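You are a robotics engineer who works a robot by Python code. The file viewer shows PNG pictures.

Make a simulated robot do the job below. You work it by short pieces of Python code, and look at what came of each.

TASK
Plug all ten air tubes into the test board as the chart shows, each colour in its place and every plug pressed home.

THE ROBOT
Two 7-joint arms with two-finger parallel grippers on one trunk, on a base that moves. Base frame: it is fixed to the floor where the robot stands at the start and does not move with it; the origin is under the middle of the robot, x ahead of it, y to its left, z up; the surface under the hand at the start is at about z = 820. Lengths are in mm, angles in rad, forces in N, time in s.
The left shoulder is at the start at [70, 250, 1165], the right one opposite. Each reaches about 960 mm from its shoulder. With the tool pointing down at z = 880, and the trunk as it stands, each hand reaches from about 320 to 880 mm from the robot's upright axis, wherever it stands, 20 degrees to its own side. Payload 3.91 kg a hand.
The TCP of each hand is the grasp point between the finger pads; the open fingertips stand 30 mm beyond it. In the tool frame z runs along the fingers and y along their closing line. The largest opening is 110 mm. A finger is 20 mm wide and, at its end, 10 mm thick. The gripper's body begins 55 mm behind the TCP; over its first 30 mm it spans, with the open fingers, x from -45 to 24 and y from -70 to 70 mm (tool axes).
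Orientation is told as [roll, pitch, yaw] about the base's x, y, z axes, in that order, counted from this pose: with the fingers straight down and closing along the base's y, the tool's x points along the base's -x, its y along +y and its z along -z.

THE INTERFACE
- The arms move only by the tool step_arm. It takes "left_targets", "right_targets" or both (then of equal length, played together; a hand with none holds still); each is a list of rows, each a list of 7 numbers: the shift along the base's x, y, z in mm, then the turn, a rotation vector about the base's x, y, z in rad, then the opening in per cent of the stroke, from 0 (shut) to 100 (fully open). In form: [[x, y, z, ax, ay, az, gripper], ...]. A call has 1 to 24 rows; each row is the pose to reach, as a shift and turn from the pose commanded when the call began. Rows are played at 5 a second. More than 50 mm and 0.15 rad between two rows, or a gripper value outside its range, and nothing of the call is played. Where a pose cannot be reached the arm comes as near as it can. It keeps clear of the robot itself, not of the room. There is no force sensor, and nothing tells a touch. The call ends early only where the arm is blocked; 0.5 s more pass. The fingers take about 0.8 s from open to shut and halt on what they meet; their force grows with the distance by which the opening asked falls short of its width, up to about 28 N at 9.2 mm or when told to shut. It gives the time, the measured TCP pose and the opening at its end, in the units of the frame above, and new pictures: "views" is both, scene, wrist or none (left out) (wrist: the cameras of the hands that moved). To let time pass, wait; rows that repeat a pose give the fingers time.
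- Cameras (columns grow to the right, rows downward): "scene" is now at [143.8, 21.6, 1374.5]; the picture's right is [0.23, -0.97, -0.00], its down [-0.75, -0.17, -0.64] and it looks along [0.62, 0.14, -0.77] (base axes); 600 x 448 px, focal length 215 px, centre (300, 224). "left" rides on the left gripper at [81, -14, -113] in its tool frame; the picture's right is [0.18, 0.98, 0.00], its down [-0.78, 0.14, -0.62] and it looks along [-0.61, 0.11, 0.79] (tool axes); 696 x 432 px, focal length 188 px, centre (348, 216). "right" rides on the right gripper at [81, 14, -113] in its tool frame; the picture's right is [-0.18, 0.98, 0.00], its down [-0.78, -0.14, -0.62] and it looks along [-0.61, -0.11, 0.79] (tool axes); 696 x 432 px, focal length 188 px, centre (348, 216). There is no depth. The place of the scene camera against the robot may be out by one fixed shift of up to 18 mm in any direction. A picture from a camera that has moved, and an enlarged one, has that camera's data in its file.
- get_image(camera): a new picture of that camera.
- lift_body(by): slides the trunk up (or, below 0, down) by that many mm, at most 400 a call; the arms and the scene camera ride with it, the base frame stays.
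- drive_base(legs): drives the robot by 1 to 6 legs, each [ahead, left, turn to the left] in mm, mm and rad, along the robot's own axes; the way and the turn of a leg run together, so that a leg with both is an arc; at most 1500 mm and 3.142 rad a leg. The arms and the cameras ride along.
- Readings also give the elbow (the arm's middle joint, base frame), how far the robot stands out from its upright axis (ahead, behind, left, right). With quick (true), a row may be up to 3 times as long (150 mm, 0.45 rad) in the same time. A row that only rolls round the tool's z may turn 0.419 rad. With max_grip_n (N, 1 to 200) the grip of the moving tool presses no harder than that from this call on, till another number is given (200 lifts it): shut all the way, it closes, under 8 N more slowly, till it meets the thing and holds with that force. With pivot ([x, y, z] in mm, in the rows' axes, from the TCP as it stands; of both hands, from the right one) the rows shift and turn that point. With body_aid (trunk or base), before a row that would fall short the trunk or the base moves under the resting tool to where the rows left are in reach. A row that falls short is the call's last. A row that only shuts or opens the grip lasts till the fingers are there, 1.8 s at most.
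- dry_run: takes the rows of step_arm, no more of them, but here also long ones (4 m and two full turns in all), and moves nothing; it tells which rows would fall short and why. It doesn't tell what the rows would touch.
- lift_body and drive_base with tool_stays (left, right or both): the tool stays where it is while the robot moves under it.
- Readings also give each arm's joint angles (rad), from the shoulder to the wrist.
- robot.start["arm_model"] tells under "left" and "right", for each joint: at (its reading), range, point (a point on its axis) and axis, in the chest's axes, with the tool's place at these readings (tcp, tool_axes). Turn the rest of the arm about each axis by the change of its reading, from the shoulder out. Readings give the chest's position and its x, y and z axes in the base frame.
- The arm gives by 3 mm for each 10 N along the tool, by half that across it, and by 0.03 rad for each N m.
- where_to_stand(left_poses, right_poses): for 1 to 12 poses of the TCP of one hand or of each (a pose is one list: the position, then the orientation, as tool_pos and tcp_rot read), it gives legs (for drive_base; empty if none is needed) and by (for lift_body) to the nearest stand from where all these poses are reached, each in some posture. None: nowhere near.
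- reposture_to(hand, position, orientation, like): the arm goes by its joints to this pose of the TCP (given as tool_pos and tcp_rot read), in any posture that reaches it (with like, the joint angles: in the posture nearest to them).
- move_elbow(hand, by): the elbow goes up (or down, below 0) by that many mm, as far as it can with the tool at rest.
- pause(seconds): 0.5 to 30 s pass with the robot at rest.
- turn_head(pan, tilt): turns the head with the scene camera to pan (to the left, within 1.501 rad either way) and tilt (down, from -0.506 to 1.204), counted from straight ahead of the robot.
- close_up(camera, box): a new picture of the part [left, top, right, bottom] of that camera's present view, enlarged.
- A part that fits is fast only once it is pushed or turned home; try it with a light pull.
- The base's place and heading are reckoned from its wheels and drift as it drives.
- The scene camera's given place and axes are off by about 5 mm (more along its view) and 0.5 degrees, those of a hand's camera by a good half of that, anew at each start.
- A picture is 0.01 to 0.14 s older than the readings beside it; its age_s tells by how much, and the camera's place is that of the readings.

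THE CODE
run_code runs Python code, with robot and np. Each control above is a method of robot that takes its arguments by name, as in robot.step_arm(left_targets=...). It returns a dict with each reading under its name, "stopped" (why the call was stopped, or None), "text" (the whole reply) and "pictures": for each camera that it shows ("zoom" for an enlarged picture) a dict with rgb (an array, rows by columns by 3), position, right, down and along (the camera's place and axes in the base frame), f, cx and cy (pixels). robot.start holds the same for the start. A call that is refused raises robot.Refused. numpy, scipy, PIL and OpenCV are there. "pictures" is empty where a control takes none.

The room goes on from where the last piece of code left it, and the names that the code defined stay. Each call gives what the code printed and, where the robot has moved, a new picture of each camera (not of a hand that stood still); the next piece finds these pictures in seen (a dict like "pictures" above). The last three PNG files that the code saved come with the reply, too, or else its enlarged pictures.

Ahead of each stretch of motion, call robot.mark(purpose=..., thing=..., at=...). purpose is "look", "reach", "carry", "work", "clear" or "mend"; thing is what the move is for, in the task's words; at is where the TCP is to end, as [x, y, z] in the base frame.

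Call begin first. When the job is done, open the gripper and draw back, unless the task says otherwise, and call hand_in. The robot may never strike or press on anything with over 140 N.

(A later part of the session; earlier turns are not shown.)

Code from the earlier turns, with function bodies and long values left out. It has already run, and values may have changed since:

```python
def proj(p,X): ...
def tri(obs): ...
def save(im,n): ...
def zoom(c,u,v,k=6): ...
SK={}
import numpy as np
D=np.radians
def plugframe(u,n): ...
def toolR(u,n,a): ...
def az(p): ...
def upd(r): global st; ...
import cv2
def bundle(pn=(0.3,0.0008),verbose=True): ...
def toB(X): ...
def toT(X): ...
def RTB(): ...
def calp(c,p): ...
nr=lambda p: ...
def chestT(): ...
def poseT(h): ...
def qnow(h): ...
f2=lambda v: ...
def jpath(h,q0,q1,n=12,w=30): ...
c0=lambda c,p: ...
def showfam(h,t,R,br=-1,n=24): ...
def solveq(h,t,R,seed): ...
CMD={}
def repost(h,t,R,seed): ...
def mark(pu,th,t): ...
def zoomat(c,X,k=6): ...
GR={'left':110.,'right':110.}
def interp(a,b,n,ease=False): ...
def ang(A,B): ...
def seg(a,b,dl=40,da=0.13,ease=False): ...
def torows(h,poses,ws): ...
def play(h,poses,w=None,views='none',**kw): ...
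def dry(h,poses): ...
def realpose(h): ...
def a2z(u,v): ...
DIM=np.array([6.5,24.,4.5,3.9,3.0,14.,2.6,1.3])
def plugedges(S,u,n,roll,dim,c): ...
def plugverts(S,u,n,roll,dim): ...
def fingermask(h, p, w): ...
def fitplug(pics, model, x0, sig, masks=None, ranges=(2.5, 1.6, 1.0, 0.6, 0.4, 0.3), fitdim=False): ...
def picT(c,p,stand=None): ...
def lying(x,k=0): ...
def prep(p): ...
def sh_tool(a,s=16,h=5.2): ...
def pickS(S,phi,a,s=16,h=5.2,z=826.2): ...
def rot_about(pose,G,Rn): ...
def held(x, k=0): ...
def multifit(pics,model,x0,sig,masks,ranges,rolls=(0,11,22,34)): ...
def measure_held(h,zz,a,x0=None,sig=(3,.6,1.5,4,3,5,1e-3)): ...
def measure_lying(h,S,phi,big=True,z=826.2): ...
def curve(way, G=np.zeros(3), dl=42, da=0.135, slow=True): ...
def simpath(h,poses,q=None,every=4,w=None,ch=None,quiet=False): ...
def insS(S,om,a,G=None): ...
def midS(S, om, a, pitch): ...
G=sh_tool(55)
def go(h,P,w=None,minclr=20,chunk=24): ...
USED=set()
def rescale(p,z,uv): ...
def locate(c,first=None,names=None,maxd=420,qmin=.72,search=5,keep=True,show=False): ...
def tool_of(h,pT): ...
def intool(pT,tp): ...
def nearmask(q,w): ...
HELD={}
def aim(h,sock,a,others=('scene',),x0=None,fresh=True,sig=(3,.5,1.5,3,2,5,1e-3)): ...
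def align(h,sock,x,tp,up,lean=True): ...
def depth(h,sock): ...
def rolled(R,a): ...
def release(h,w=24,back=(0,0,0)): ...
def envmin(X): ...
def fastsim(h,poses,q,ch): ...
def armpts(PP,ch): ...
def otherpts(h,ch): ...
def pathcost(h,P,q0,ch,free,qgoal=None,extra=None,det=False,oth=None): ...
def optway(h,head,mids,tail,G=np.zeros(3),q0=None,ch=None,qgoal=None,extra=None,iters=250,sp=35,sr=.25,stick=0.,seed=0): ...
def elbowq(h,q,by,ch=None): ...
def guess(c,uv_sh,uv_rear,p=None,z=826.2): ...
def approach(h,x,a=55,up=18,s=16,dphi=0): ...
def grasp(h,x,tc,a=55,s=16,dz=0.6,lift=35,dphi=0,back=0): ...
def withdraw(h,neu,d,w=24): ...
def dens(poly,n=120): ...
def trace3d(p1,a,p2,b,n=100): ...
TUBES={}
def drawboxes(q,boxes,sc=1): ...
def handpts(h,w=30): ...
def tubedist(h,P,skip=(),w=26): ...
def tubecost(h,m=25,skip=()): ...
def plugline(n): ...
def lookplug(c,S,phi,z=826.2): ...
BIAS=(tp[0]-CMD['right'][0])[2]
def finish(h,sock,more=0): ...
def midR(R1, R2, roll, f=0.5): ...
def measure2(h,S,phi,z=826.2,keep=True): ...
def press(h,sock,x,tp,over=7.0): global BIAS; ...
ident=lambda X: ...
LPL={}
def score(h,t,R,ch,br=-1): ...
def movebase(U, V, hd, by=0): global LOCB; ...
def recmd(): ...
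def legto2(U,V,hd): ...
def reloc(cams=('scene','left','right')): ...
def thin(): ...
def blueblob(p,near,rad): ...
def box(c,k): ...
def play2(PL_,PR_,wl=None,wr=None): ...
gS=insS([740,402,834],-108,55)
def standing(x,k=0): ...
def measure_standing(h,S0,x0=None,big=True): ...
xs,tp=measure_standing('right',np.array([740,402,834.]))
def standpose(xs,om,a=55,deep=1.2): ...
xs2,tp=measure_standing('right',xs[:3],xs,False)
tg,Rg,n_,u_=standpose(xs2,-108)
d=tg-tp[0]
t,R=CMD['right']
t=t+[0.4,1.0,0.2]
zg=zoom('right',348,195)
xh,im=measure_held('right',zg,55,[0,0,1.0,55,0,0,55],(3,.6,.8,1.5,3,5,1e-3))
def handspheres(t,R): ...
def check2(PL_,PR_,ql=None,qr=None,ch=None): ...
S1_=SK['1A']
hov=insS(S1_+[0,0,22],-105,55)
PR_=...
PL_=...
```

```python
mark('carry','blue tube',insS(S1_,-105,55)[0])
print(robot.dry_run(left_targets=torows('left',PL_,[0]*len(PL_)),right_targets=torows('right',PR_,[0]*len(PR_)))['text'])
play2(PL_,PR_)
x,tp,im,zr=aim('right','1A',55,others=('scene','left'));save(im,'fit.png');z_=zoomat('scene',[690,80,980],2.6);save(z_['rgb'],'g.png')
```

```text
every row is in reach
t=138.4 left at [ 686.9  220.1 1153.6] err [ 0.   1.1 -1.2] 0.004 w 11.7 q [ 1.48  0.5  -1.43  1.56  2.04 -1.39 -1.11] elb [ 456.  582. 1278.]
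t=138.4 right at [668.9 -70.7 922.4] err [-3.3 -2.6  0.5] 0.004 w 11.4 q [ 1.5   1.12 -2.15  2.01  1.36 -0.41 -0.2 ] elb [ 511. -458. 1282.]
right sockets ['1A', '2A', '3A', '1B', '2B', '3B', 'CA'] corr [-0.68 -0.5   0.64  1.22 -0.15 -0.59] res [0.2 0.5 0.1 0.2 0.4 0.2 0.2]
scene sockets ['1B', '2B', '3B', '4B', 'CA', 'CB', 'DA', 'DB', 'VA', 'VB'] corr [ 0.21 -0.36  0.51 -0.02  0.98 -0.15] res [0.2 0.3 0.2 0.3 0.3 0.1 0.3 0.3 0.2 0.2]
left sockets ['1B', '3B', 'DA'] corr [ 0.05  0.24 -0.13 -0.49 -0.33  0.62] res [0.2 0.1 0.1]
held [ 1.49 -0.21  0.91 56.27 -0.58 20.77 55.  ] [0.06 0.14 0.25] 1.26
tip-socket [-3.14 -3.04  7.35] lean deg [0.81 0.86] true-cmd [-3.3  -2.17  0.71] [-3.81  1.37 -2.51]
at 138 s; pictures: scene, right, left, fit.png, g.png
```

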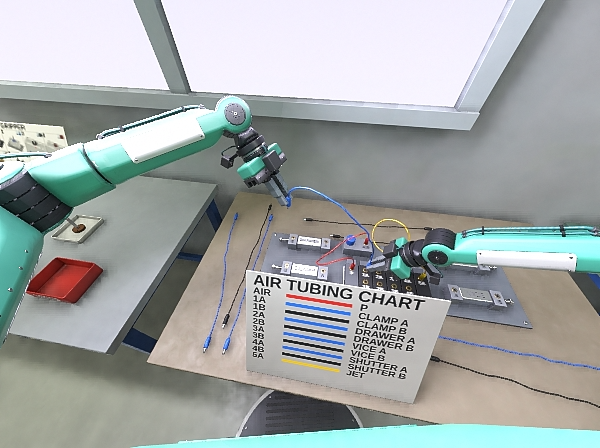

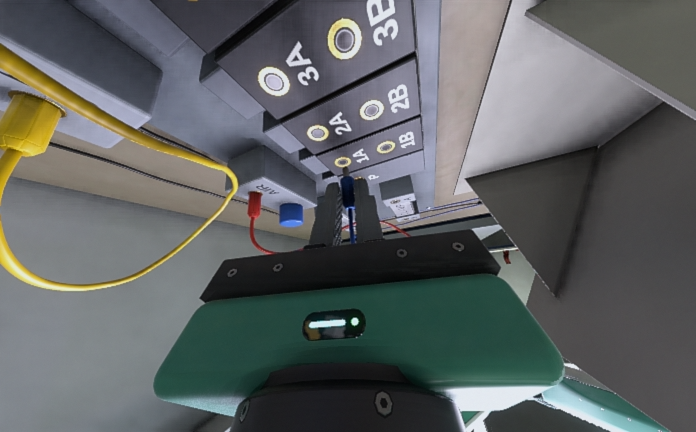

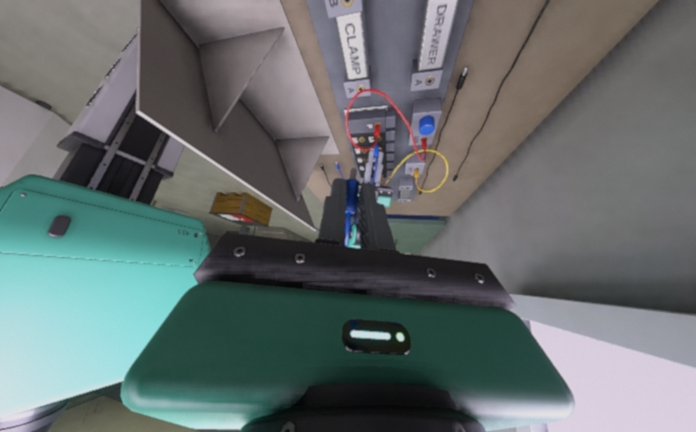

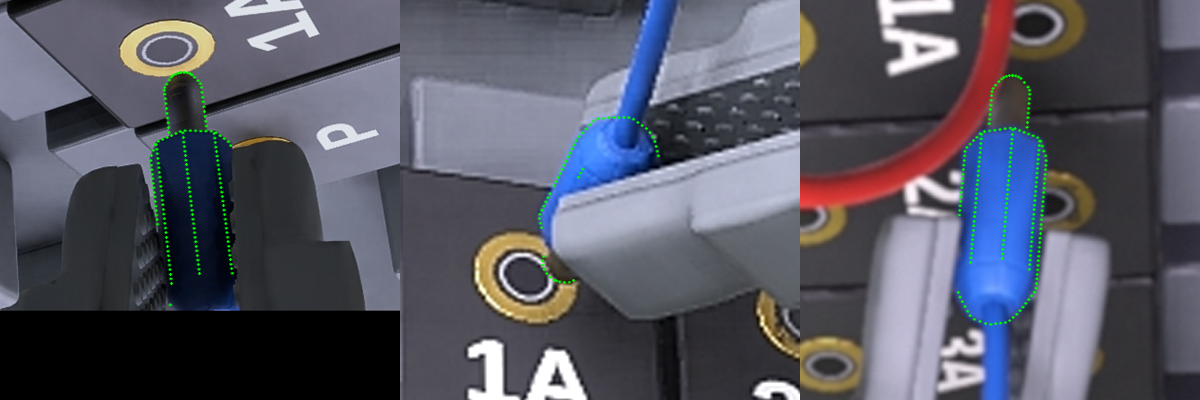

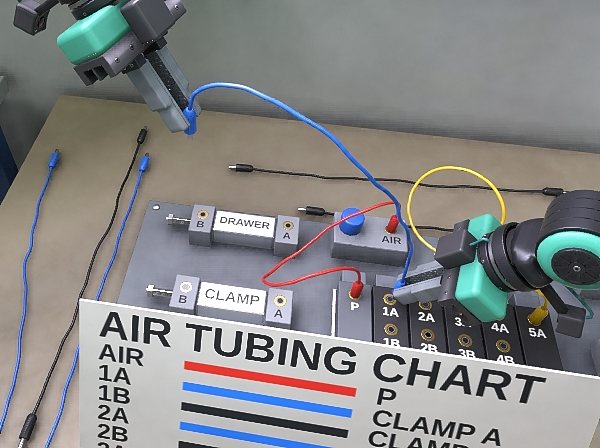

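```python
def resync(h,d): CMD[h]=(CMD[h][0]+np.array(d,float),CMD[h][1])
resync('right',[-2.8,-1.9,0.5])
def press(h,sock,x,tp,over=7.0):
    global BIAS
    BIAS=(tp[0]-CMD[h][0])[2];HELD[h]=x;g1=align(h,sock,x,tp,2.0);g2=(g1[0]+[0,0,-2-DIM[5]-over],g1[1])
    play(h,[g1,g1]+interp(g1,g2,5));USED.add(sock)
    i0,tp0=depth(h,sock);Sx=held(x)[0];gap=(tp0[0]+tp0[1]@Sx-SK[sock])[2]
    if gap>0.7: save(i0,'g.png');print('NOT HOME',gap);return None
    neutral=np.r_[CMD[h][0][:2],tp0[0][2]-BIAS];R=CMD[h][1]
    play(h,interp(CMD[h],(neutral+[0,0,1.8],R),2));i1,tp1=depth(h,sock)
    print('pull moved it',round((tp1[0]+tp1[1]@Sx-tp0[0]-tp0[1]@Sx)[2],2));save(np.hstack([i0,i1]),'g.png');return neutral,R
mark('work','blue tube',insS(S1_,-105,55)[0]);neu=press('right','1A',x,tp)
```

```text
t=140.1 right at [673.2 -67.  900.9] err [ 0.1 -0.6  6.4] 0.009 w 11.4 q [ 1.45  1.08 -2.14  1.96  1.35 -0.38 -0.2 ] elb [ 523. -450. 1272.] 
right sockets ['3A', '1B', '2B', 'CA'] corr [ 0.31  0.74  0.59  0.91 -0.7   0.17] res [0.1 0.1 0.3 0.2]
  shoulder-socket (by hand pose) [0.43 0.46 0.08] true-cmd [-0.19  0.    7.13]
t=140.7 right at [673.4 -66.6 901.2] err [ 0.4 -0.2 -2. ] 0.005 w 11.6 q [ 1.46  1.08 -2.14  1.96  1.35 -0.39 -0.19] elb [ 521. -450. 1271.] 
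right sockets ['3A', '1B', '2B', 'CA'] corr [ 0.09 -0.49 -0.07 -2.02 -0.04  0.34] res [0.1 0.4 0.1 0.3]
  shoulder-socket (by hand pose) [ 0.53  0.6  -0.55] true-cmd [ 0.12  0.26 -2.14]
pull moved it -0.63
at 141 s; pictures: scene, right, g.png
```

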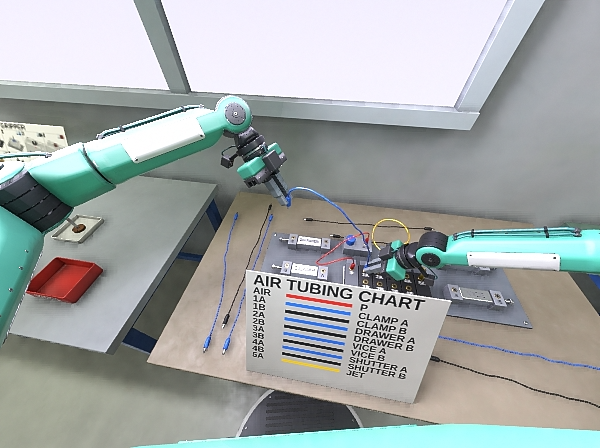

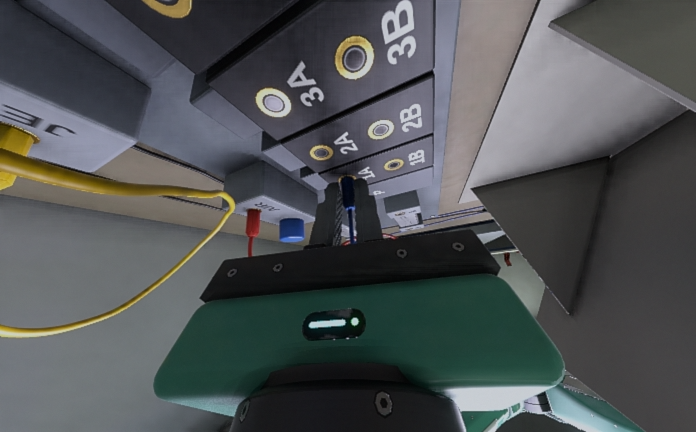

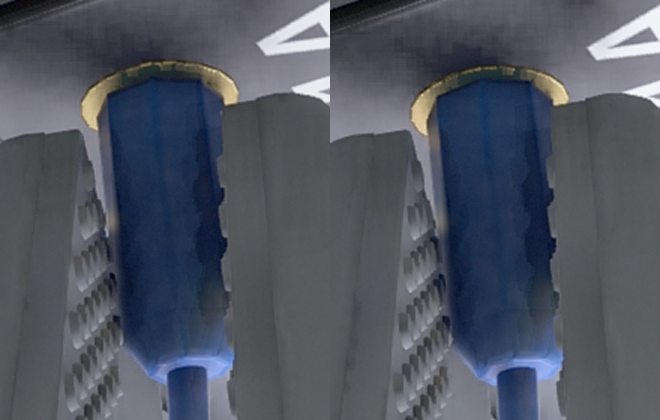

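```python
SC=SK['CA'];t,R=neu
PR_=[(t,R),(t,R)]+curve([(t,R),(t+[-8,-45,45],R),(t+[0,-70,130],R)])
hov=insS(SC+[0,0,19],70,55);side=insS(SC+[0,0,21]+az(70)*62,70,55)
PL_=[CMD['left']]*2+curve([CMD['left'],(side[0]+[3,12,60],side[1]),side],G)+interp(side,hov,4,True)
check2(PL_,PR_)
mark('carry','blue tube',insS(SC,70,55)[0])
play2(PL_,PR_,None,[0,24])
x,tp,im,zr=aim('left','CA',55,others=('scene','right'));save(im,'fit.png');z_=zoomat('scene',[690,50,930],3.5);save(z_['rgb'],'g.png')
```

```text
left rows 14 cost 5.30 margin 0.62(j6) arm 66 hand -9 self 228 other 999 step 0.05 min|q6| 1.06 err 0.003 qend [ 1.18  0.28 -1.61  1.43  1.78 -1.06 -1.15] elbow [ 477.  499. 1157.]
right rows 14 cost 3.07 margin 0.41(j3) arm 82 hand 6 self 318 other 999 step 0.10 min|q6| 0.39 err 0.003 qend [ 1.72  1.37 -2.08  2.09  1.72 -0.7  -0.53] elbow [ 429. -515. 1310.]
arms apart 205 span [354 354 342 323 300 285 280 281 284 286 267 252 241 236] tubes -8.0 26.0
t=144.2 left at [658.9 109.6 920.4] err [ 0.3  0.9 -0.4] 0.004 w 11.7 q [ 1.17  0.29 -1.6   1.44  1.76 -1.07 -1.14] elb [ 473.  504. 1155.]
t=144.2 right at [ 673.9 -136.1 1031.6] err [0.9 0.3 0.2] 0.005 w 23.8 q [ 1.7   1.38 -2.05  2.1   1.71 -0.71 -0.52] elb [ 428. -512. 1311.]
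left sockets ['CA', 'DA'] corr [-0.67  0.13 -1.53  0.44 -0.18  0.65] res [0.2 0.2]
scene sockets ['2A', '3A', '4A', '1B', '3B', '4B', 'CB', 'DA', 'VA', 'VB'] corr [ 0.42 -0.18  0.39  0.19  0.84 -0.06] res [0.2 0.2 0.  0.1 0.2 0.2 0.  0.3 0.2 0.2]
right sockets ['2A', '3A', '1B', '2B', '3B', 'CA', 'DA', 'DB'] corr [-0.35  0.06 -1.13  2.65 -0.36 -1.84] res [0.4 0.2 0.3 0.1 0.4 0.4 0.2 0.2]
held [-0.51  0.23  0.59 53.81  0.21 -6.15 55.  ] [0.07 0.29 0.15] 1.21
tip-socket [0.2  1.72 5.58] lean deg [0.41 1.  ] true-cmd [-0.15  1.01 -0.17] [-0.81  3.34 -3.14]
at 144 s; pictures: scene, right, left, fit.png, g.png
```

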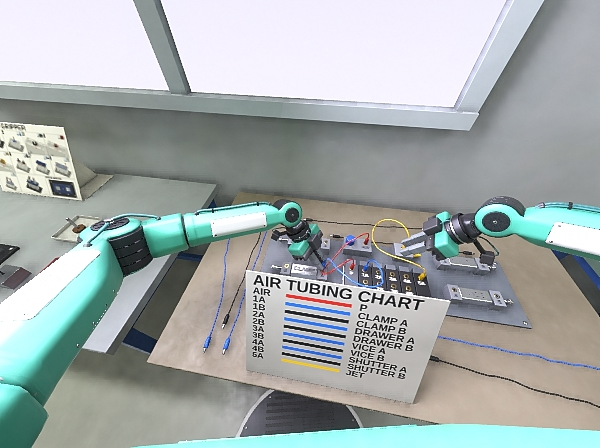

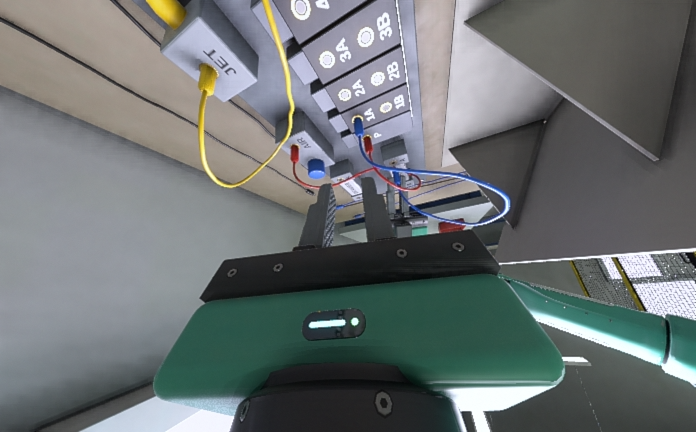

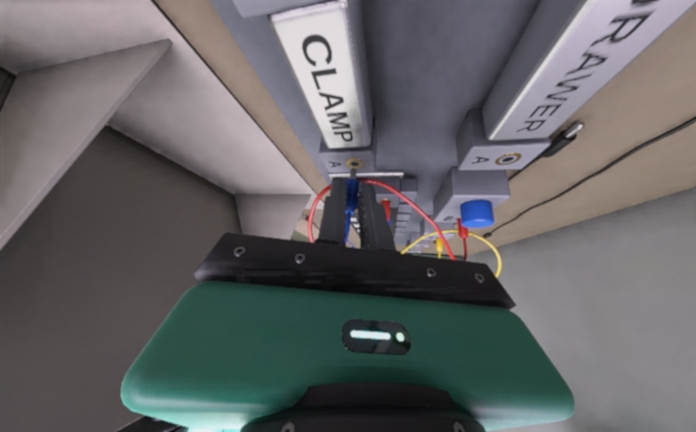

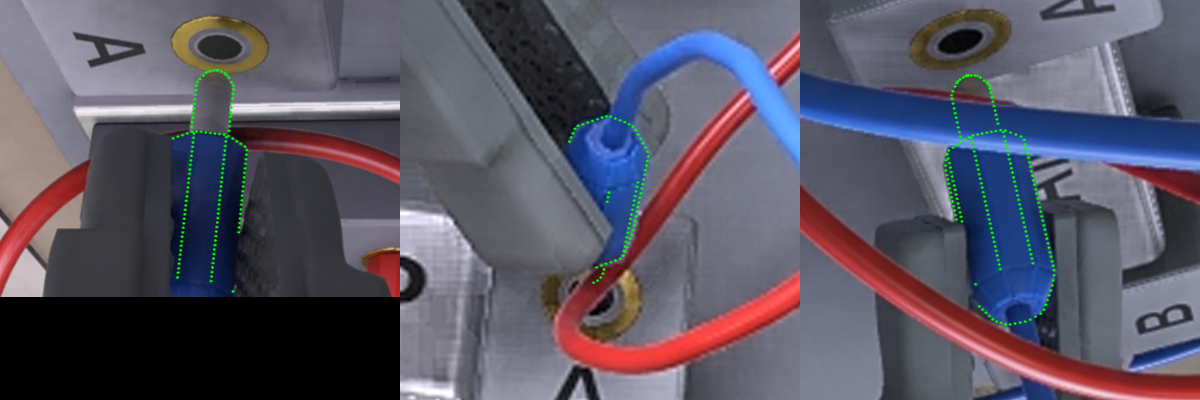

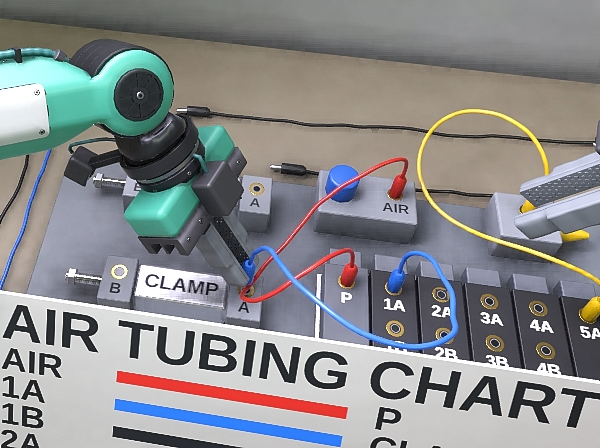

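```python
def press(h,sock,x,tp,over=7.5):
    global BIAS
    BIAS=(tp[0]-CMD[h][0])[2];HELD[h]=x;g1=align(h,sock,x,tp,2.0);g2=(g1[0]+[0,0,-2-DIM[5]-over],g1[1])
    play(h,[g1,g1]+interp(g1,g2,5)+[g2]);USED.add(sock)
    i0,tp0=depth(h,sock);Sx=held(x)[0];gap=(tp0[0]+tp0[1]@Sx-SK[sock])[2]
    if gap>1.0: save(i0,'g.png');print('NOT HOME',gap);return None
    neutral=np.r_[CMD[h][0][:2],tp0[0][2]-BIAS];R=CMD[h][1]
    play(h,interp(CMD[h],(neutral+[0,0,1.8],R),2));i1,tp1=depth(h,sock)
    print('pull moved it',round((tp1[0]+tp1[1]@Sx-tp0[0]-tp0[1]@Sx)[2],2));save(np.hstack([i0,i1]),'g.png');return neutral,R
mark('work','blue tube',insS(SC,70,55)[0]);neu=press('left','CA',x,tp)
zs=zoomat('scene',[650,0,930],4);zr=zoom('right',425,175,3);save(np.hstack([zs['rgb'][:432],zr['rgb']]),'l.png')
```

```text
t=146.2 left at [658.5 109.2 902.4] err [-0.1  1.7  8.7] 0.014 w 11.8 q [ 1.13  0.28 -1.6   1.39  1.78 -1.05 -1.2 ] elb [ 470.  497. 1143.] 
left sockets ['DA'] corr [ 0.93  0.55 -0.69 -0.36  1.28  0.55] res [0.1]
  shoulder-socket (by hand pose) [ 0.53 -0.26  1.04] true-cmd [0.38 1.19 8.17]
NOT HOME 1.0382919335053202
at 147 s; pictures: scene, left, g.png, l.png
```

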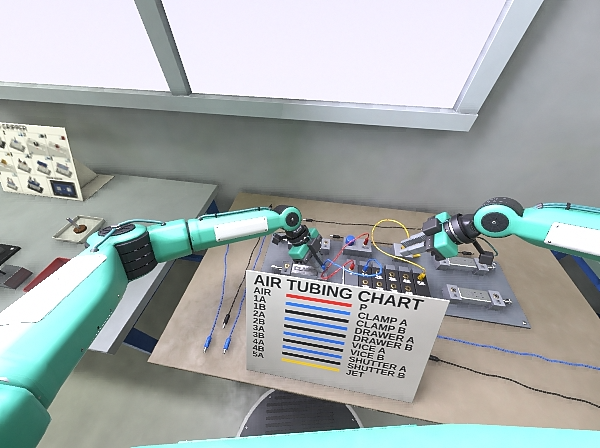

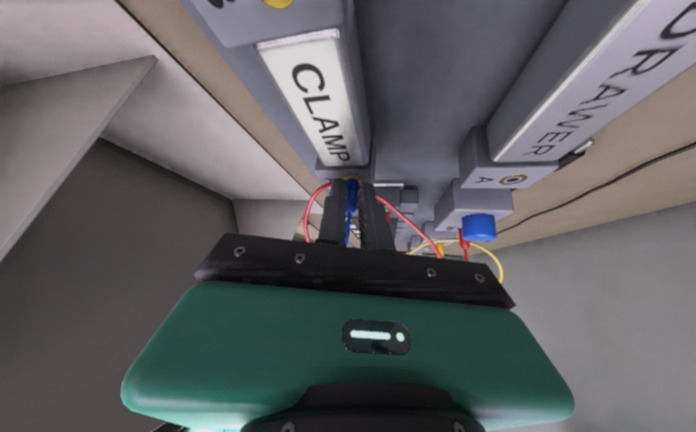

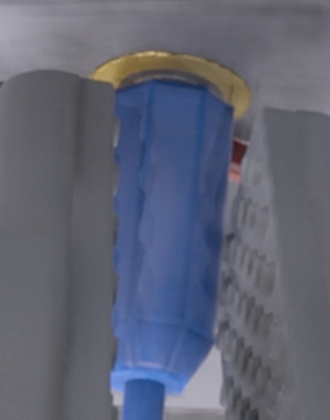

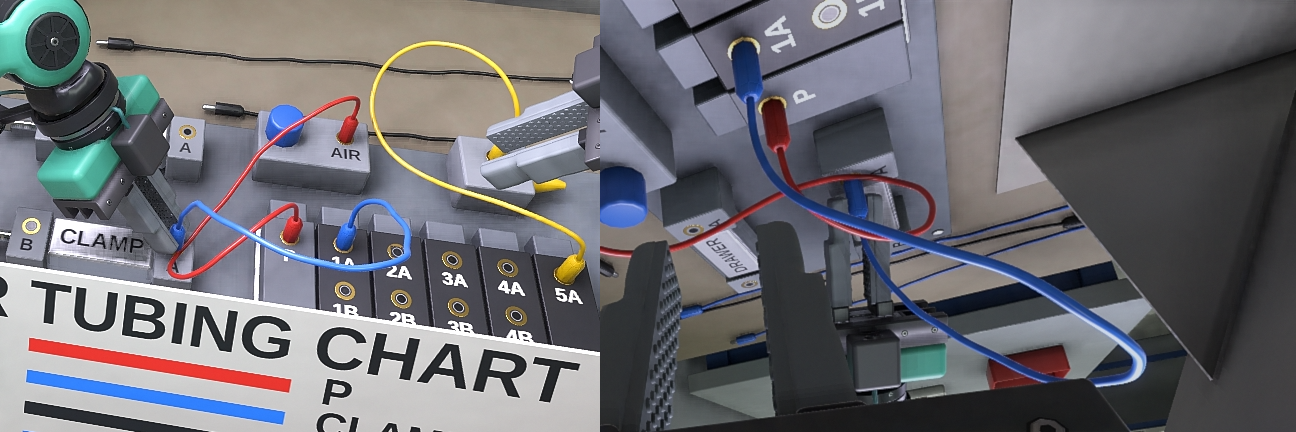

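```python
i0,_=depth('left','CA')
t,R=CMD['left'];play('left',[(t+[-0.3,0,-3],R)]*2);i1,_=depth('left','CA');save(np.hstack([i0,i1]),'g.png')
```

```text
left sockets ['DA'] corr [ 0.88  0.54 -0.65 -0.36  1.22  0.53] res [0.1]
  shoulder-socket (by hand pose) [ 0.52 -0.35  1.09] true-cmd [0.37 1.08 8.24]
t=147.7 left at [659.6 108.  899.5] err [1.3 0.5 8.8] 0.014 w 11.5 q [ 1.13  0.27 -1.6   1.38  1.78 -1.05 -1.21] elb [ 470.  494. 1144.] 
left sockets ['DA'] corr [ 0.19 -0.39 -0.23  0.37  0.33 -0.25] res [0.]
  shoulder-socket (by hand pose) [ 0.42 -0.69 -1.14] true-cmd [0.67 0.73 8.99]
at 148 s; pictures: scene, g.png
```

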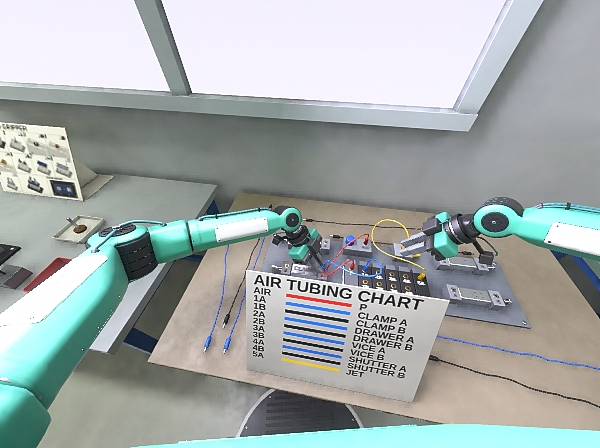

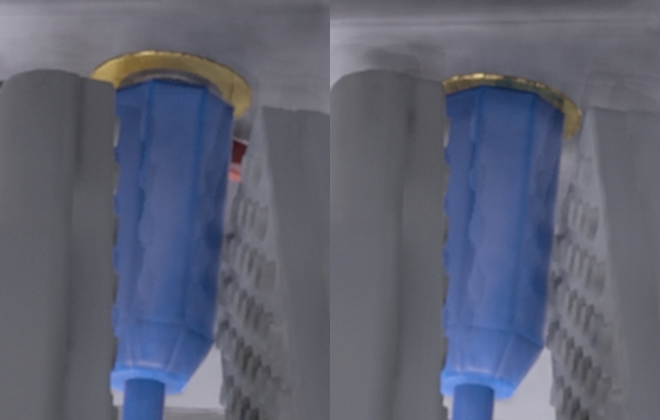

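```python
BIAS=0.3;neu=finish('left','CA')
fs=locate('scene',keep=False);fr=locate('right',keep=False)
zs=zoomat('scene',[650,0,930],4);zr=zoom('right',440,190,2.6);save(np.hstack([zs['rgb'][:432],zr['rgb']]),'l.png')
```

```text
left sockets ['DA'] corr [ 0.19 -0.39 -0.23  0.37  0.33 -0.25] res [0.]
  shoulder-socket (by hand pose) [ 0.43 -0.69 -1.14] true-cmd [0.68 0.73 8.99]
t=148.4 left at [659.5 107.5 899.9] err [ 1.1  0.  -1.3] 0.005 w 11.5 q [ 1.13  0.28 -1.6   1.4   1.76 -1.05 -1.18] elb [ 470.  496. 1147.] 
left sockets ['DA'] corr [ 0.31  0.14 -0.25 -0.08  0.45  0.15] res [0.]
  shoulder-socket (by hand pose) [ 0.29 -0.61 -1.2 ] true-cmd [ 0.34  0.32 -1.25]
pull moved it -0.06
scene sockets ['3A', '4A', '2B', '3B', '4B', 'CB', 'DA', 'VA', 'VB'] corr [ 0.39 -0.19  0.39  0.17  0.85  0.04] res [0.1 0.1 0.3 0.1 0.2 0.  0.3 0.1 0.2]
right sockets ['2A', '3A', '1B', '2B', '3B'] corr [ 0.37  0.35 -0.14 -0.45 -0.06  0.85] res [0.1 0.  0.  0.1 0.1]
at 149 s; pictures: scene, g.png, l.png
```

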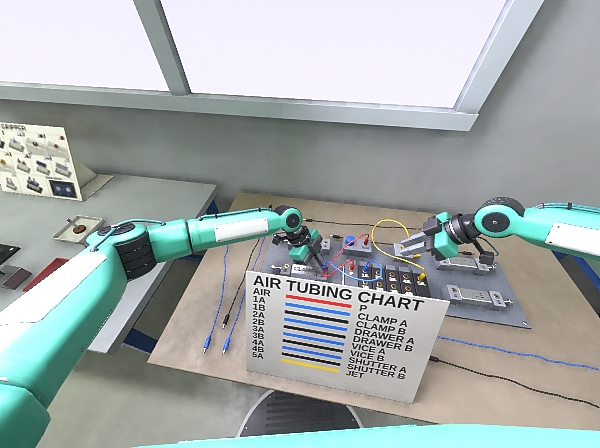

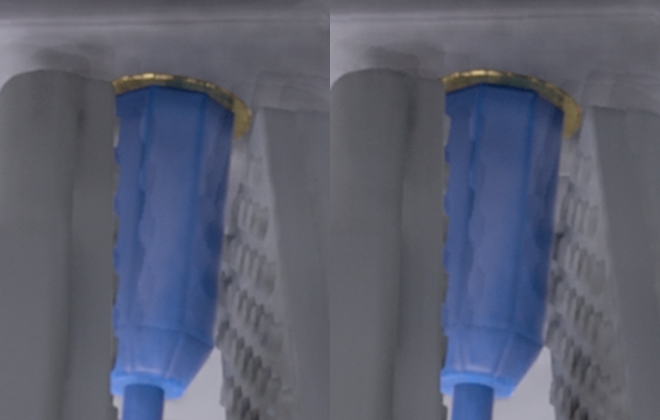

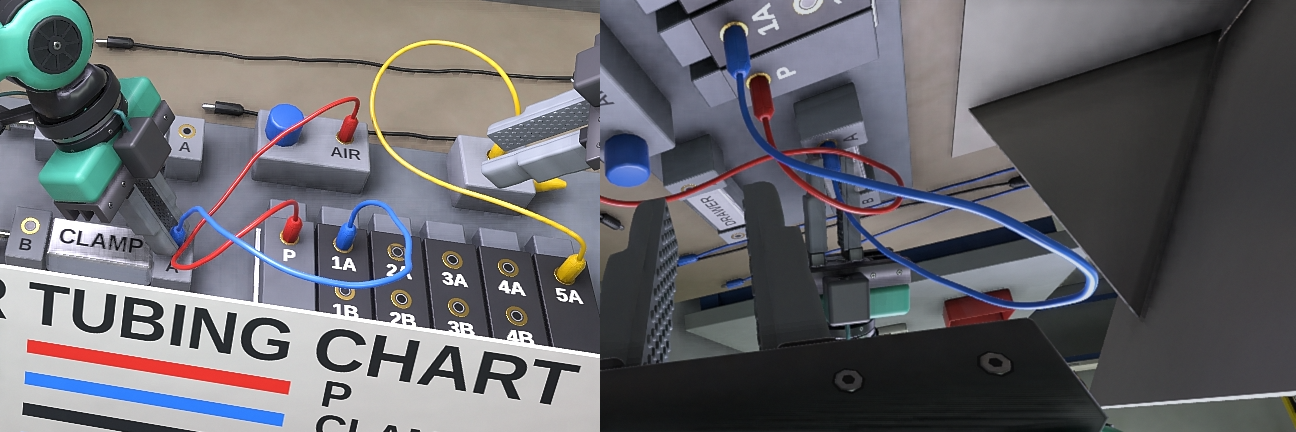

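```python
sa=[(349,222),(358,205),(375,202),(398,215),(409,240),(407,270),(380,283),(340,285),(290,272),(245,245),(205,212),(192,211),(182,224)]
rb=np.array([(739,78),(745,115),(770,145),(820,168),(900,190),(980,210),(1050,240),(1093,275),(1085,298),(1040,305),(980,295),(920,270),(870,235),(842,205),(833,175)])-[600,0]
X=trace3d(fs(zs),sa,fr(zr),rb);print(X[::2].round(0).tolist(),np.linalg.norm(np.diff(X,axis=0),axis=1).sum())
TUBES['b1']=np.vstack([plugline('1A'),X,plugline('CA')])
for n in('2A','1B','2B'):
    print(n,[(om,tubedist('right',[insS(SK[n]+[0,0,u],om,55) for u in(0,22,60)]).min().round()) for om in(-60,-75,-90,-105,-120)])
for n in('DA','CB','DB'):
    print(n,[(om,tubedist('left',[insS(SK[n]+[0,0,u],om,55) for u in(0,22,60)]).min().round()) for om in(50,70,90,110,130)])
```

```text
[[680.0, -47.0, 894.0], [676.0, -46.0, 925.0], [664.0, -57.0, 951.0], [641.0, -63.0, 973.0], [615.0, -62.0, 990.0], [588.0, -55.0, 1005.0], [565.0, -43.0, 1022.0], [551.0, -17.0, 1032.0], [549.0, 14.0, 1034.0], [562.0, 41.0, 1028.0], [585.0, 57.0, 1013.0], [607.0, 66.0, 992.0], [626.0, 74.0, 968.0], [641.0, 83.0, 942.0], [652.0, 86.0, 913.0]] 457.05243364875724
2A [(-60, np.float64(21.0)), (-75, np.float64(27.0)), (-90, np.float64(28.0)), (-105, np.float64(27.0)), (-120, np.float64(22.0))]
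1B [(-60, np.float64(-8.0)), (-75, np.float64(-6.0)), (-90, np.float64(-2.0)), (-105, np.float64(1.0)), (-120, np.float64(-1.0))]
2B [(-60, np.float64(23.0)), (-75, np.float64(26.0)), (-90, np.float64(32.0)), (-105, np.float64(37.0)), (-120, np.float64(35.0))]
DA [(50, np.float64(41.0)), (70, np.float64(38.0)), (90, np.float64(33.0)), (110, np.float64(30.0)), (130, np.float64(29.0))]
CB [(50, np.float64(80.0)), (70, np.float64(82.0)), (90, np.float64(84.0)), (110, np.float64(82.0)), (130, np.float64(80.0))]
DB [(50, np.float64(124.0)), (70, np.float64(123.0)), (90, np.float64(123.0)), (110, np.float64(117.0)), (130, np.float64(112.0))]
at 149 s; pictures: none, as the robot has not moved
```

```python
xb=LPL['b2f'];g=approach('left',xb,55,22);t,R=neu
Pg=optway('left',[(t,R),(t+az(70)*45+[0,0,40],R)],[midS([800,400,950],35,55,40)],[(g[0]+[-12,-4,25],g[1]),g],G=G,iters=80,sp=15,stick=.1,extra=tubecost('left'));print(dry('left',Pg))
mark('clear','blue tube',t+az(70)*45+[0,0,40]);play('left',[(t,R),(t,R)]+Pg[:3],[0]+[24]*4)
mark('reach','blue tube',g[0]-[0,0,22]);go('left',Pg[3:],26)
x,tp,zz=measure2('left',xb,xb[3])
```

```text
rows 18 cost 13.66 margin 0.59(j3) arm 70 hand 4 self 228 other 223 step 0.21 min|q6| 0.60 err 0.001 qend [ 1.24  0.55 -1.94  1.22  0.12 -0.6  -1.37] elbow [ 427.  588. 1189.]
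  vias [array([796., 399., 936.])]
every row is in reach
t=150.6 left at [684.9 175.5 946.9] err [ 1.   1.5 -0.9] 0.004 w 24.0 q [ 1.24  0.37 -1.59  1.43  1.78 -1.16 -1.24] elb [ 472.  535. 1184.] 
t=154.1 left at [850.6 478.1 869. ] err [0.3 0.6 0.6] 0.006 w 25.6 q [ 1.25  0.56 -1.94  1.24  0.13 -0.62 -1.38] elb [ 426.  592. 1191.] 
   predicted [ 1.24  0.54 -1.95  1.22  0.12 -0.6  -1.36]
left sockets [] corr [0. 0. 0. 0. 0. 0.] res 
plug [885.48 484.66 826.2    6.06  -0.11  18.07] [0.09] 0.53 free z 827.1 true-cmd [-0.9  1.2  0. ]
at 154 s; pictures: scene, left, fit.png
```

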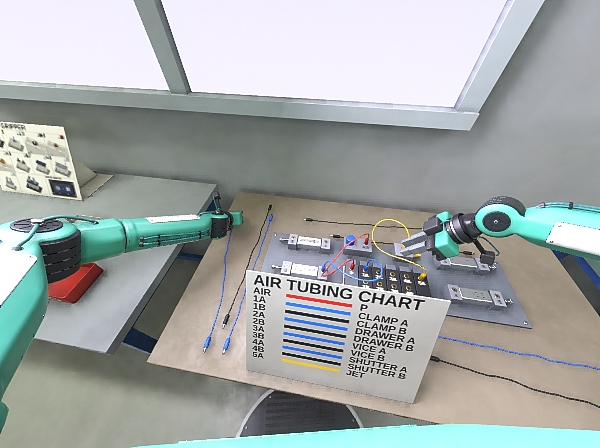

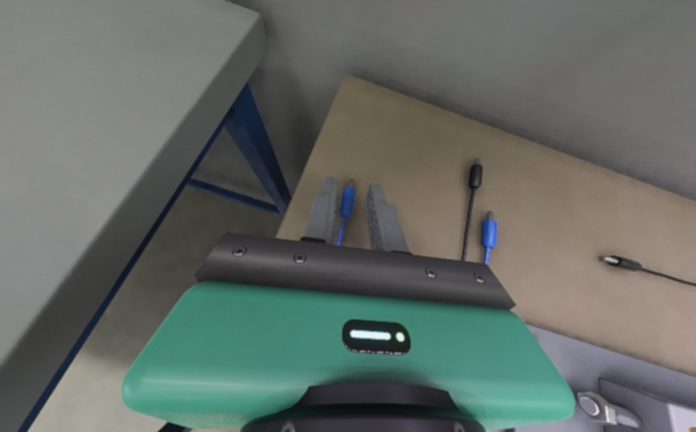

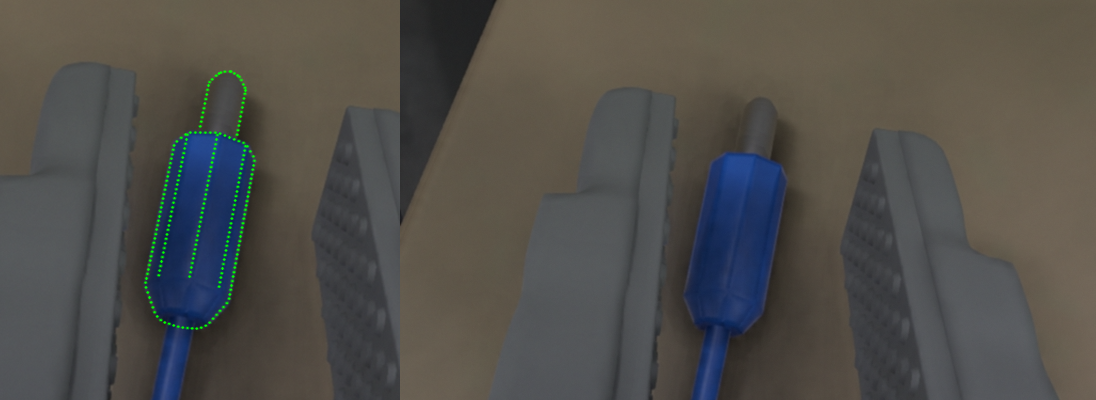

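```python
im=grasp('left',x,tp[0],dz=0.5);save(im,'g.png')
def liftplan(zend=1309.6,end=(785,453),over=75):
    t,R=CMD['left'];S=t+R@G
    a=midS([end[0]+over,end[1],1292],45,55,-10);b=midS([end[0],end[1],zend],50,55,-10)
    return curve([(t,R),(t+[-8,0,50],R),midS([end[0]+over+5,(S[1]+end[1])/2,1130],15,55,0),a],G,dl=38)+interp(a,b,6,True)
PL_=liftplan()
wait=(gS[0]+az(-108)*110+[0,0,135],gS[1])
PR_=curve([CMD['right'],insS([715,-60,1100],-106,55),insS([725,170,1085],-108,55),wait],G,dl=34)
PR_=[CMD['right']]*max(0,len(PL_)-len(PR_))+PR_;check2(PL_,PR_)
```

```text
t=156.3 left at [852.5 479.8 847. ] err [0.7 0.  0.1] 0.003 w 11.8 q [ 1.2   0.55 -1.92  1.18  0.05 -0.5  -1.37] elb [ 420.  593. 1176.] 
held [-0.23 -0.07  0.3  56.49  0.73 24.38 55.  ] [0.06] 0.6
left rows 21 cost 8.22 margin 0.27(j6) arm 94 hand 18 self 255 other 999 step 0.15 min|q6| 0.51 err 0.001 qend [ 2.01  0.53 -1.89  1.78  0.83 -1.73 -1.32] elbow [ 423.  580. 1453.]
right rows 21 cost 8.35 margin 0.42(j4) arm 97 hand 66 self 245 other 999 step 0.10 min|q6| 0.61 err 0.003 qend [ 1.59  0.28 -1.98  1.65  1.22 -0.61  0.55] elbow [ 651. -165. 1306.]
arms apart 127 span [649 641 632 621 608 590 567 530 492 455 421 391 367 346 328 312 308 313 325 335 341] tubes 302.0 54.0
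at 156 s; pictures: scene, left, g.png
```

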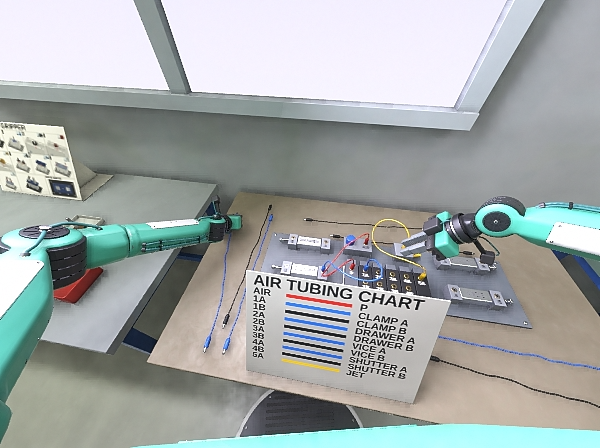

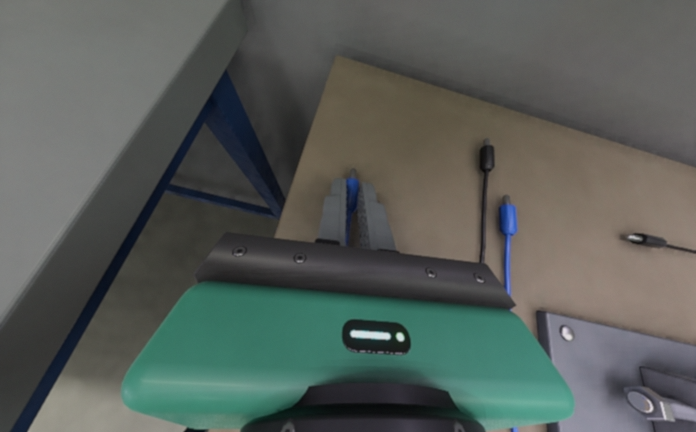

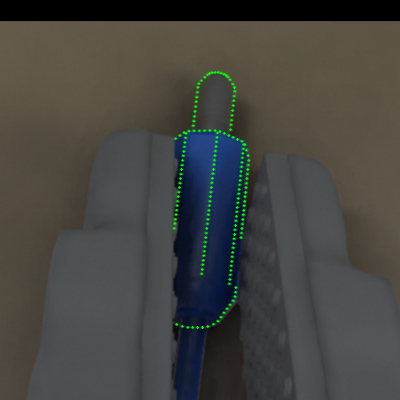

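```python
mark('carry','blue tube',PL_[-1][0]);play2(PL_,PR_,None,36)
upd(robot.pause(seconds=0.5))
z1=zoomat('scene',[735,402,860],5);z2=zoomat('right',[735,402,860],3);save(np.hstack([z1['rgb'][:432],z2['rgb']]),'g.png')
```

```text
t=161.6 left at [ 760.8  423.4 1322.5] err [ 0.1 -0.7 -0.9] 0.003 w 11.8 q [ 2.02  0.52 -1.9   1.8   0.84 -1.74 -1.29] elb [ 421.  582. 1461.]
t=161.6 right at [ 699.3  278.8 1003.7] err [-0.5  0.7 -0.1] 0.005 w 35.6 q [ 1.57  0.29 -1.97  1.67  1.19 -0.62  0.57] elb [ 652. -164. 1309.]
at 162 s; pictures: scene, right, left, g.png
```

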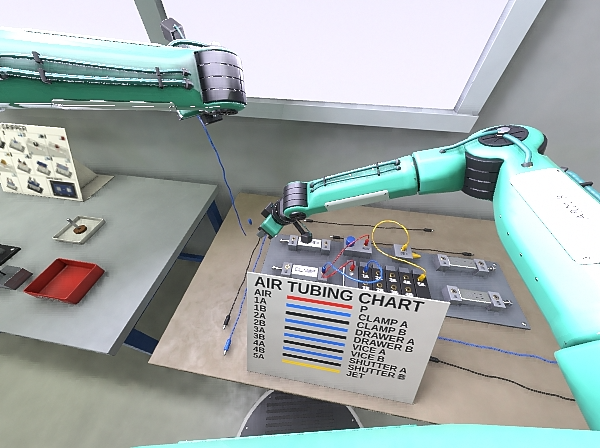

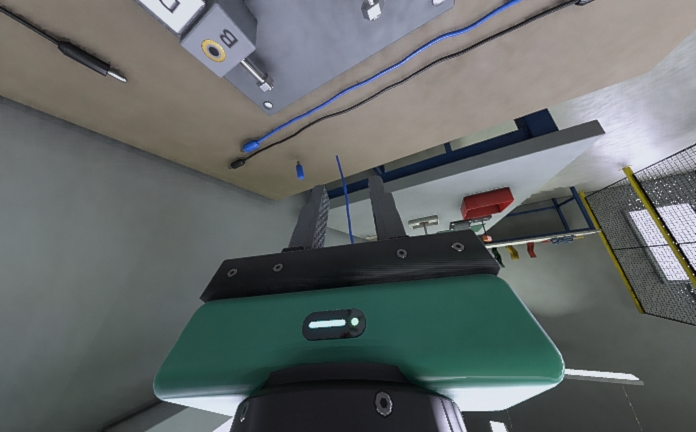

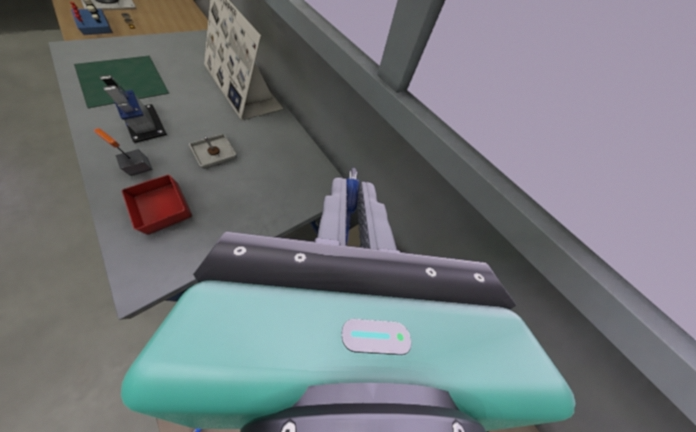

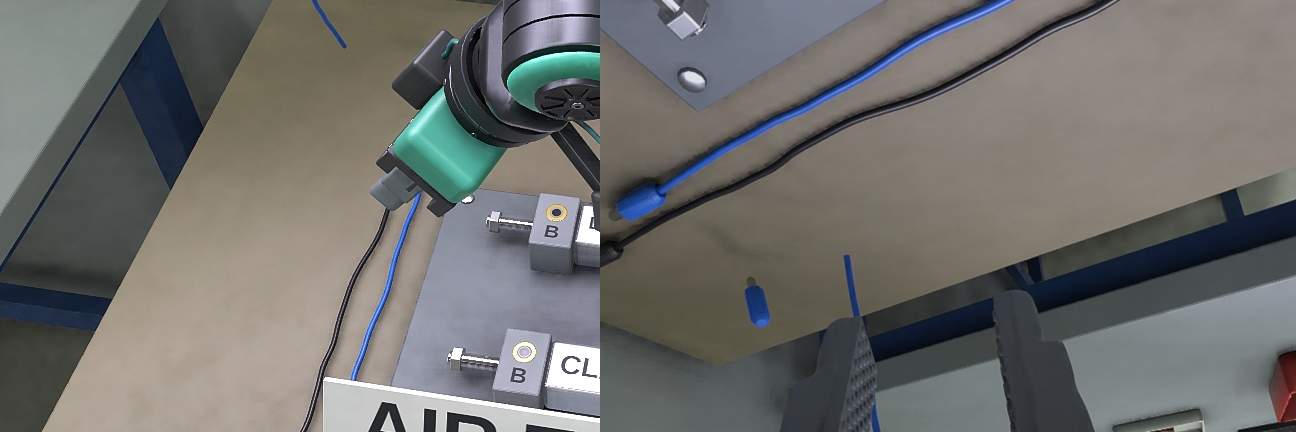

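```python
def track(C0,n=14,k=(3,2),rad=220,blob=None):
    blob=blob or blueblob;tr=[];uv={c:proj(picT(c,robot.get_image(camera=c)['pictures'][c]),C0) for c in('scene','right')}
    for i in range(n):
        c=('scene','right')[i%2];z_=zoom(c,*uv[c],k[i%2]);p=picT(c,z_);tr.append((p,blob(p,C0,rad)))
    XX=[]
    for i in range(1,n-1):
        if any(tr[j][1] is None for j in(i-1,i,i+1)):continue
        X,res=tri([tr[i],(tr[i-1][0],(tr[i-1][1]+tr[i+1][1])/2)]);print(X,res[0],end=' | ');XX.append(X)
    save(np.vstack([np.hstack([cv2.resize(t_[0]['rgb'],(200,140),interpolation=cv2.INTER_AREA) for t_ in tr[j::2]]) for j in(0,1)]),'g.png');return XX
def blueblob2(p,near,rad):
    q=dict(p);im=p['rgb'].copy();uv=proj(p,np.array([890,333,826.]));pm=p['f']/((near-p['position'])@p['along']);cv2.circle(im,tuple(uv.astype(int)),int(28*pm),(0,0,0),-1);q['rgb']=im;return blueblob(q,near,rad)
XX=track(np.array([740,402,860.]),16,blob=blueblob2)
```

```text
[ 651.2  238.4 1022.3] [-62.6 139.2] | [ 652.   238.6 1021.5] [12.  26.6] | [ 652.9  239.3 1020.5] [-58.9 134.2] | [ 653.7  240.  1019.5] [11.6 26.4] | [ 654.5  240.6 1018.5] [-55.6 128.9] | [ 655.2  241.2 1017.4] [11.2 26. ] | [ 656.1  241.5 1016.6] [-52.5 123.9] | [ 657.   242.  1015.6] [10.7 25.7] | [ 658.   242.6 1014.5] [-49.4 118.6] | [ 658.5  243.  1013.8] [10.3 25.4] | [ 659.2  243.1 1013.4] [-47.9 116. ] | [ 660.1  243.5 1012.6] [10.  25.2] | [ 661.1  244.1 1011.4] [-45.5 111.7] | [ 661.8  244.5 1010.5] [ 9.6 24.8] |
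at 166 s; pictures: g.png
```

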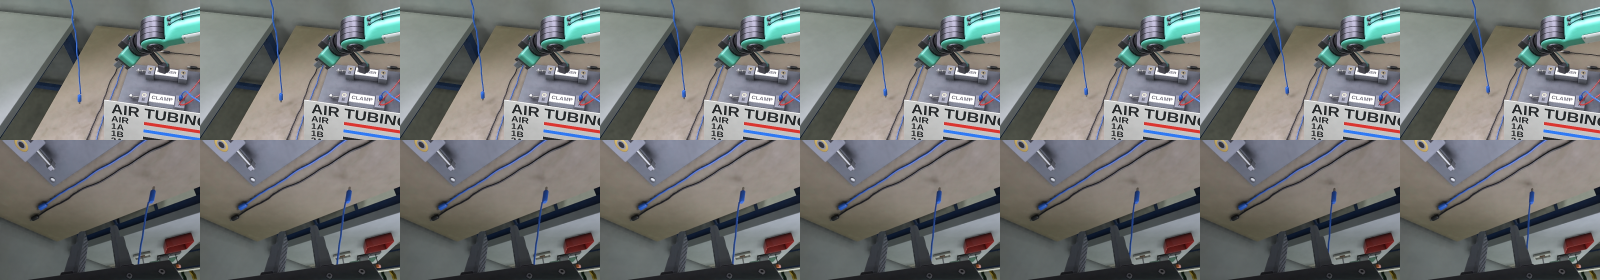

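```python
def blueblob2(p,near,rad):
    q=dict(p);im=p['rgb'].copy();uv=proj(p,np.array([890,333,826.]));pm=p['f']/((near-p['position'])@p['along']);cv2.circle(im,tuple(uv.astype(int)),int(28*pm),(0,0,0),-1)
    if p['position'][0]<400:
        cv2.fillConvexPoly(im,proj(p,np.array([[341,266,821],[491,266,1094],[491,-165,1094],[341,-165,821.]])).astype(np.int32),(0,0,0));im[:,int(proj(p,np.array([700,260,860.]))[0]):]=0
    q['rgb']=im;return blueblob(q,near,rad)
XX=track(np.array([740,402,860.]),10,blob=blueblob2)
```

```text
[683.4 262.6 985.5] [-27.4  65.8] | [683.8 262.8 985.1] [ 5.1 20.5] | [684.1 262.8 985. ] [-27.2  64.7] | [684.4 262.6 984.8] [ 5.  20.3] | [684.8 263.  984.2] [-26.8  63.8] | [685.2 263.4 983.8] [ 4.8 20.1] | [685.5 263.3 983.6] [-26.6  63. ] | [685.8 263.3 983.4] [ 4.7 20. ] |
at 169 s; pictures: g.png
```

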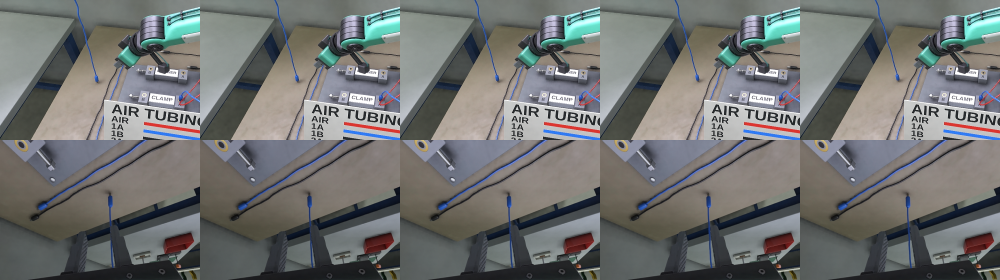

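```python
z1=zoomat('scene',[740,402,850],5);z2=zoomat('right',[740,402,850],4);save(np.hstack([z1['rgb'][:432],z2['rgb']]),'g.png')
```

```text
at 170 s; pictures: g.png
```

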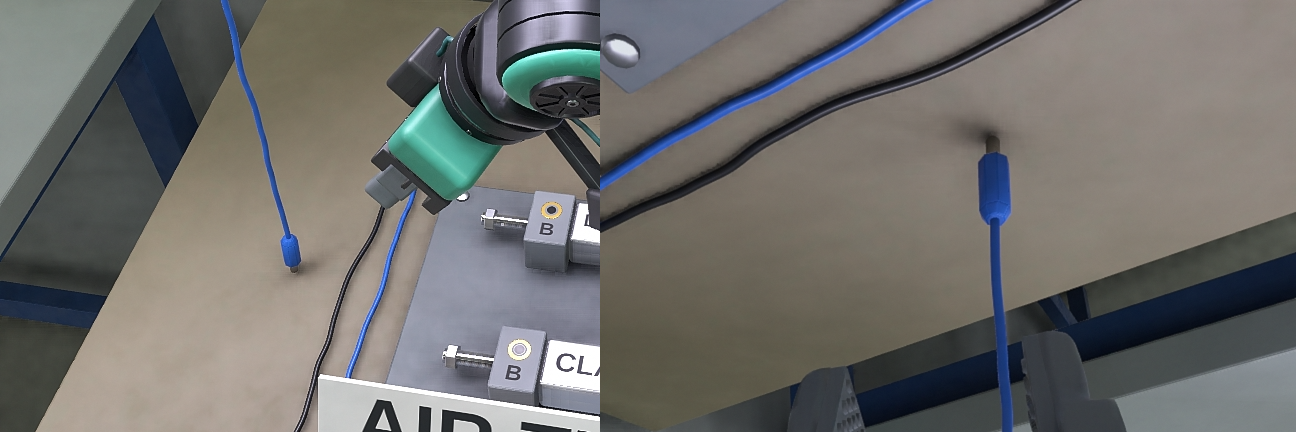

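```python
X,res=tri([(picT('scene',z1),np.array([290,251.])),(picT('right',z2),np.array([394,188.]))]);print(X,res)
xs,tp=measure_standing('right',X-[0,0,13],[X[0],X[1],X[2]-13,0,0,10])
upd(robot.pause(seconds=0.5))
xs,tp=measure_standing('right',xs[:3],xs)
```

```text
[719.2 403.9 843.9] [array([-0.1, -0.5]), array([ 0.5, -0.9])]
scene sockets ['3A', '4A', '2B', '3B', '4B', 'CB', 'DA', 'DB', 'SA', 'SB', 'VA', 'VB'] corr [ 0.49 -0.47  0.46 -0.15  0.84  0.07] res [0.2 0.1 0.3 0.2 0.2 0.1 0.3 0.2 0.3 0.3 0.2 0.1]
right sockets ['DB'] corr [-0.13 -0.28 -0.34  0.55 -0.35  0.09] res [0.]
standing [717.65 401.78 833.93  -3.77   4.    -4.59] [0.15 0.07] 0.95 true-cmd [-0.3  0.7  0.3]
scene sockets ['3A', '4A', '2B', '3B', '4B', 'CB', 'DA', 'DB', 'SA', 'SB', 'VA', 'VB'] corr [ 0.5  -0.46  0.45 -0.14  0.83  0.07] res [0.2 0.1 0.3 0.2 0.2 0.1 0.3 0.2 0.3 0.3 0.2 0.1]
right sockets ['DB'] corr [-0.13 -0.28 -0.34  0.55 -0.35  0.08] res [0.]
standing [718.35 400.91 833.89  -3.39   3.87  39.68] [0.15 0.07] 0.99 true-cmd [-0.3  0.7  0.3]
at 170 s; pictures: scene, fit.png
```

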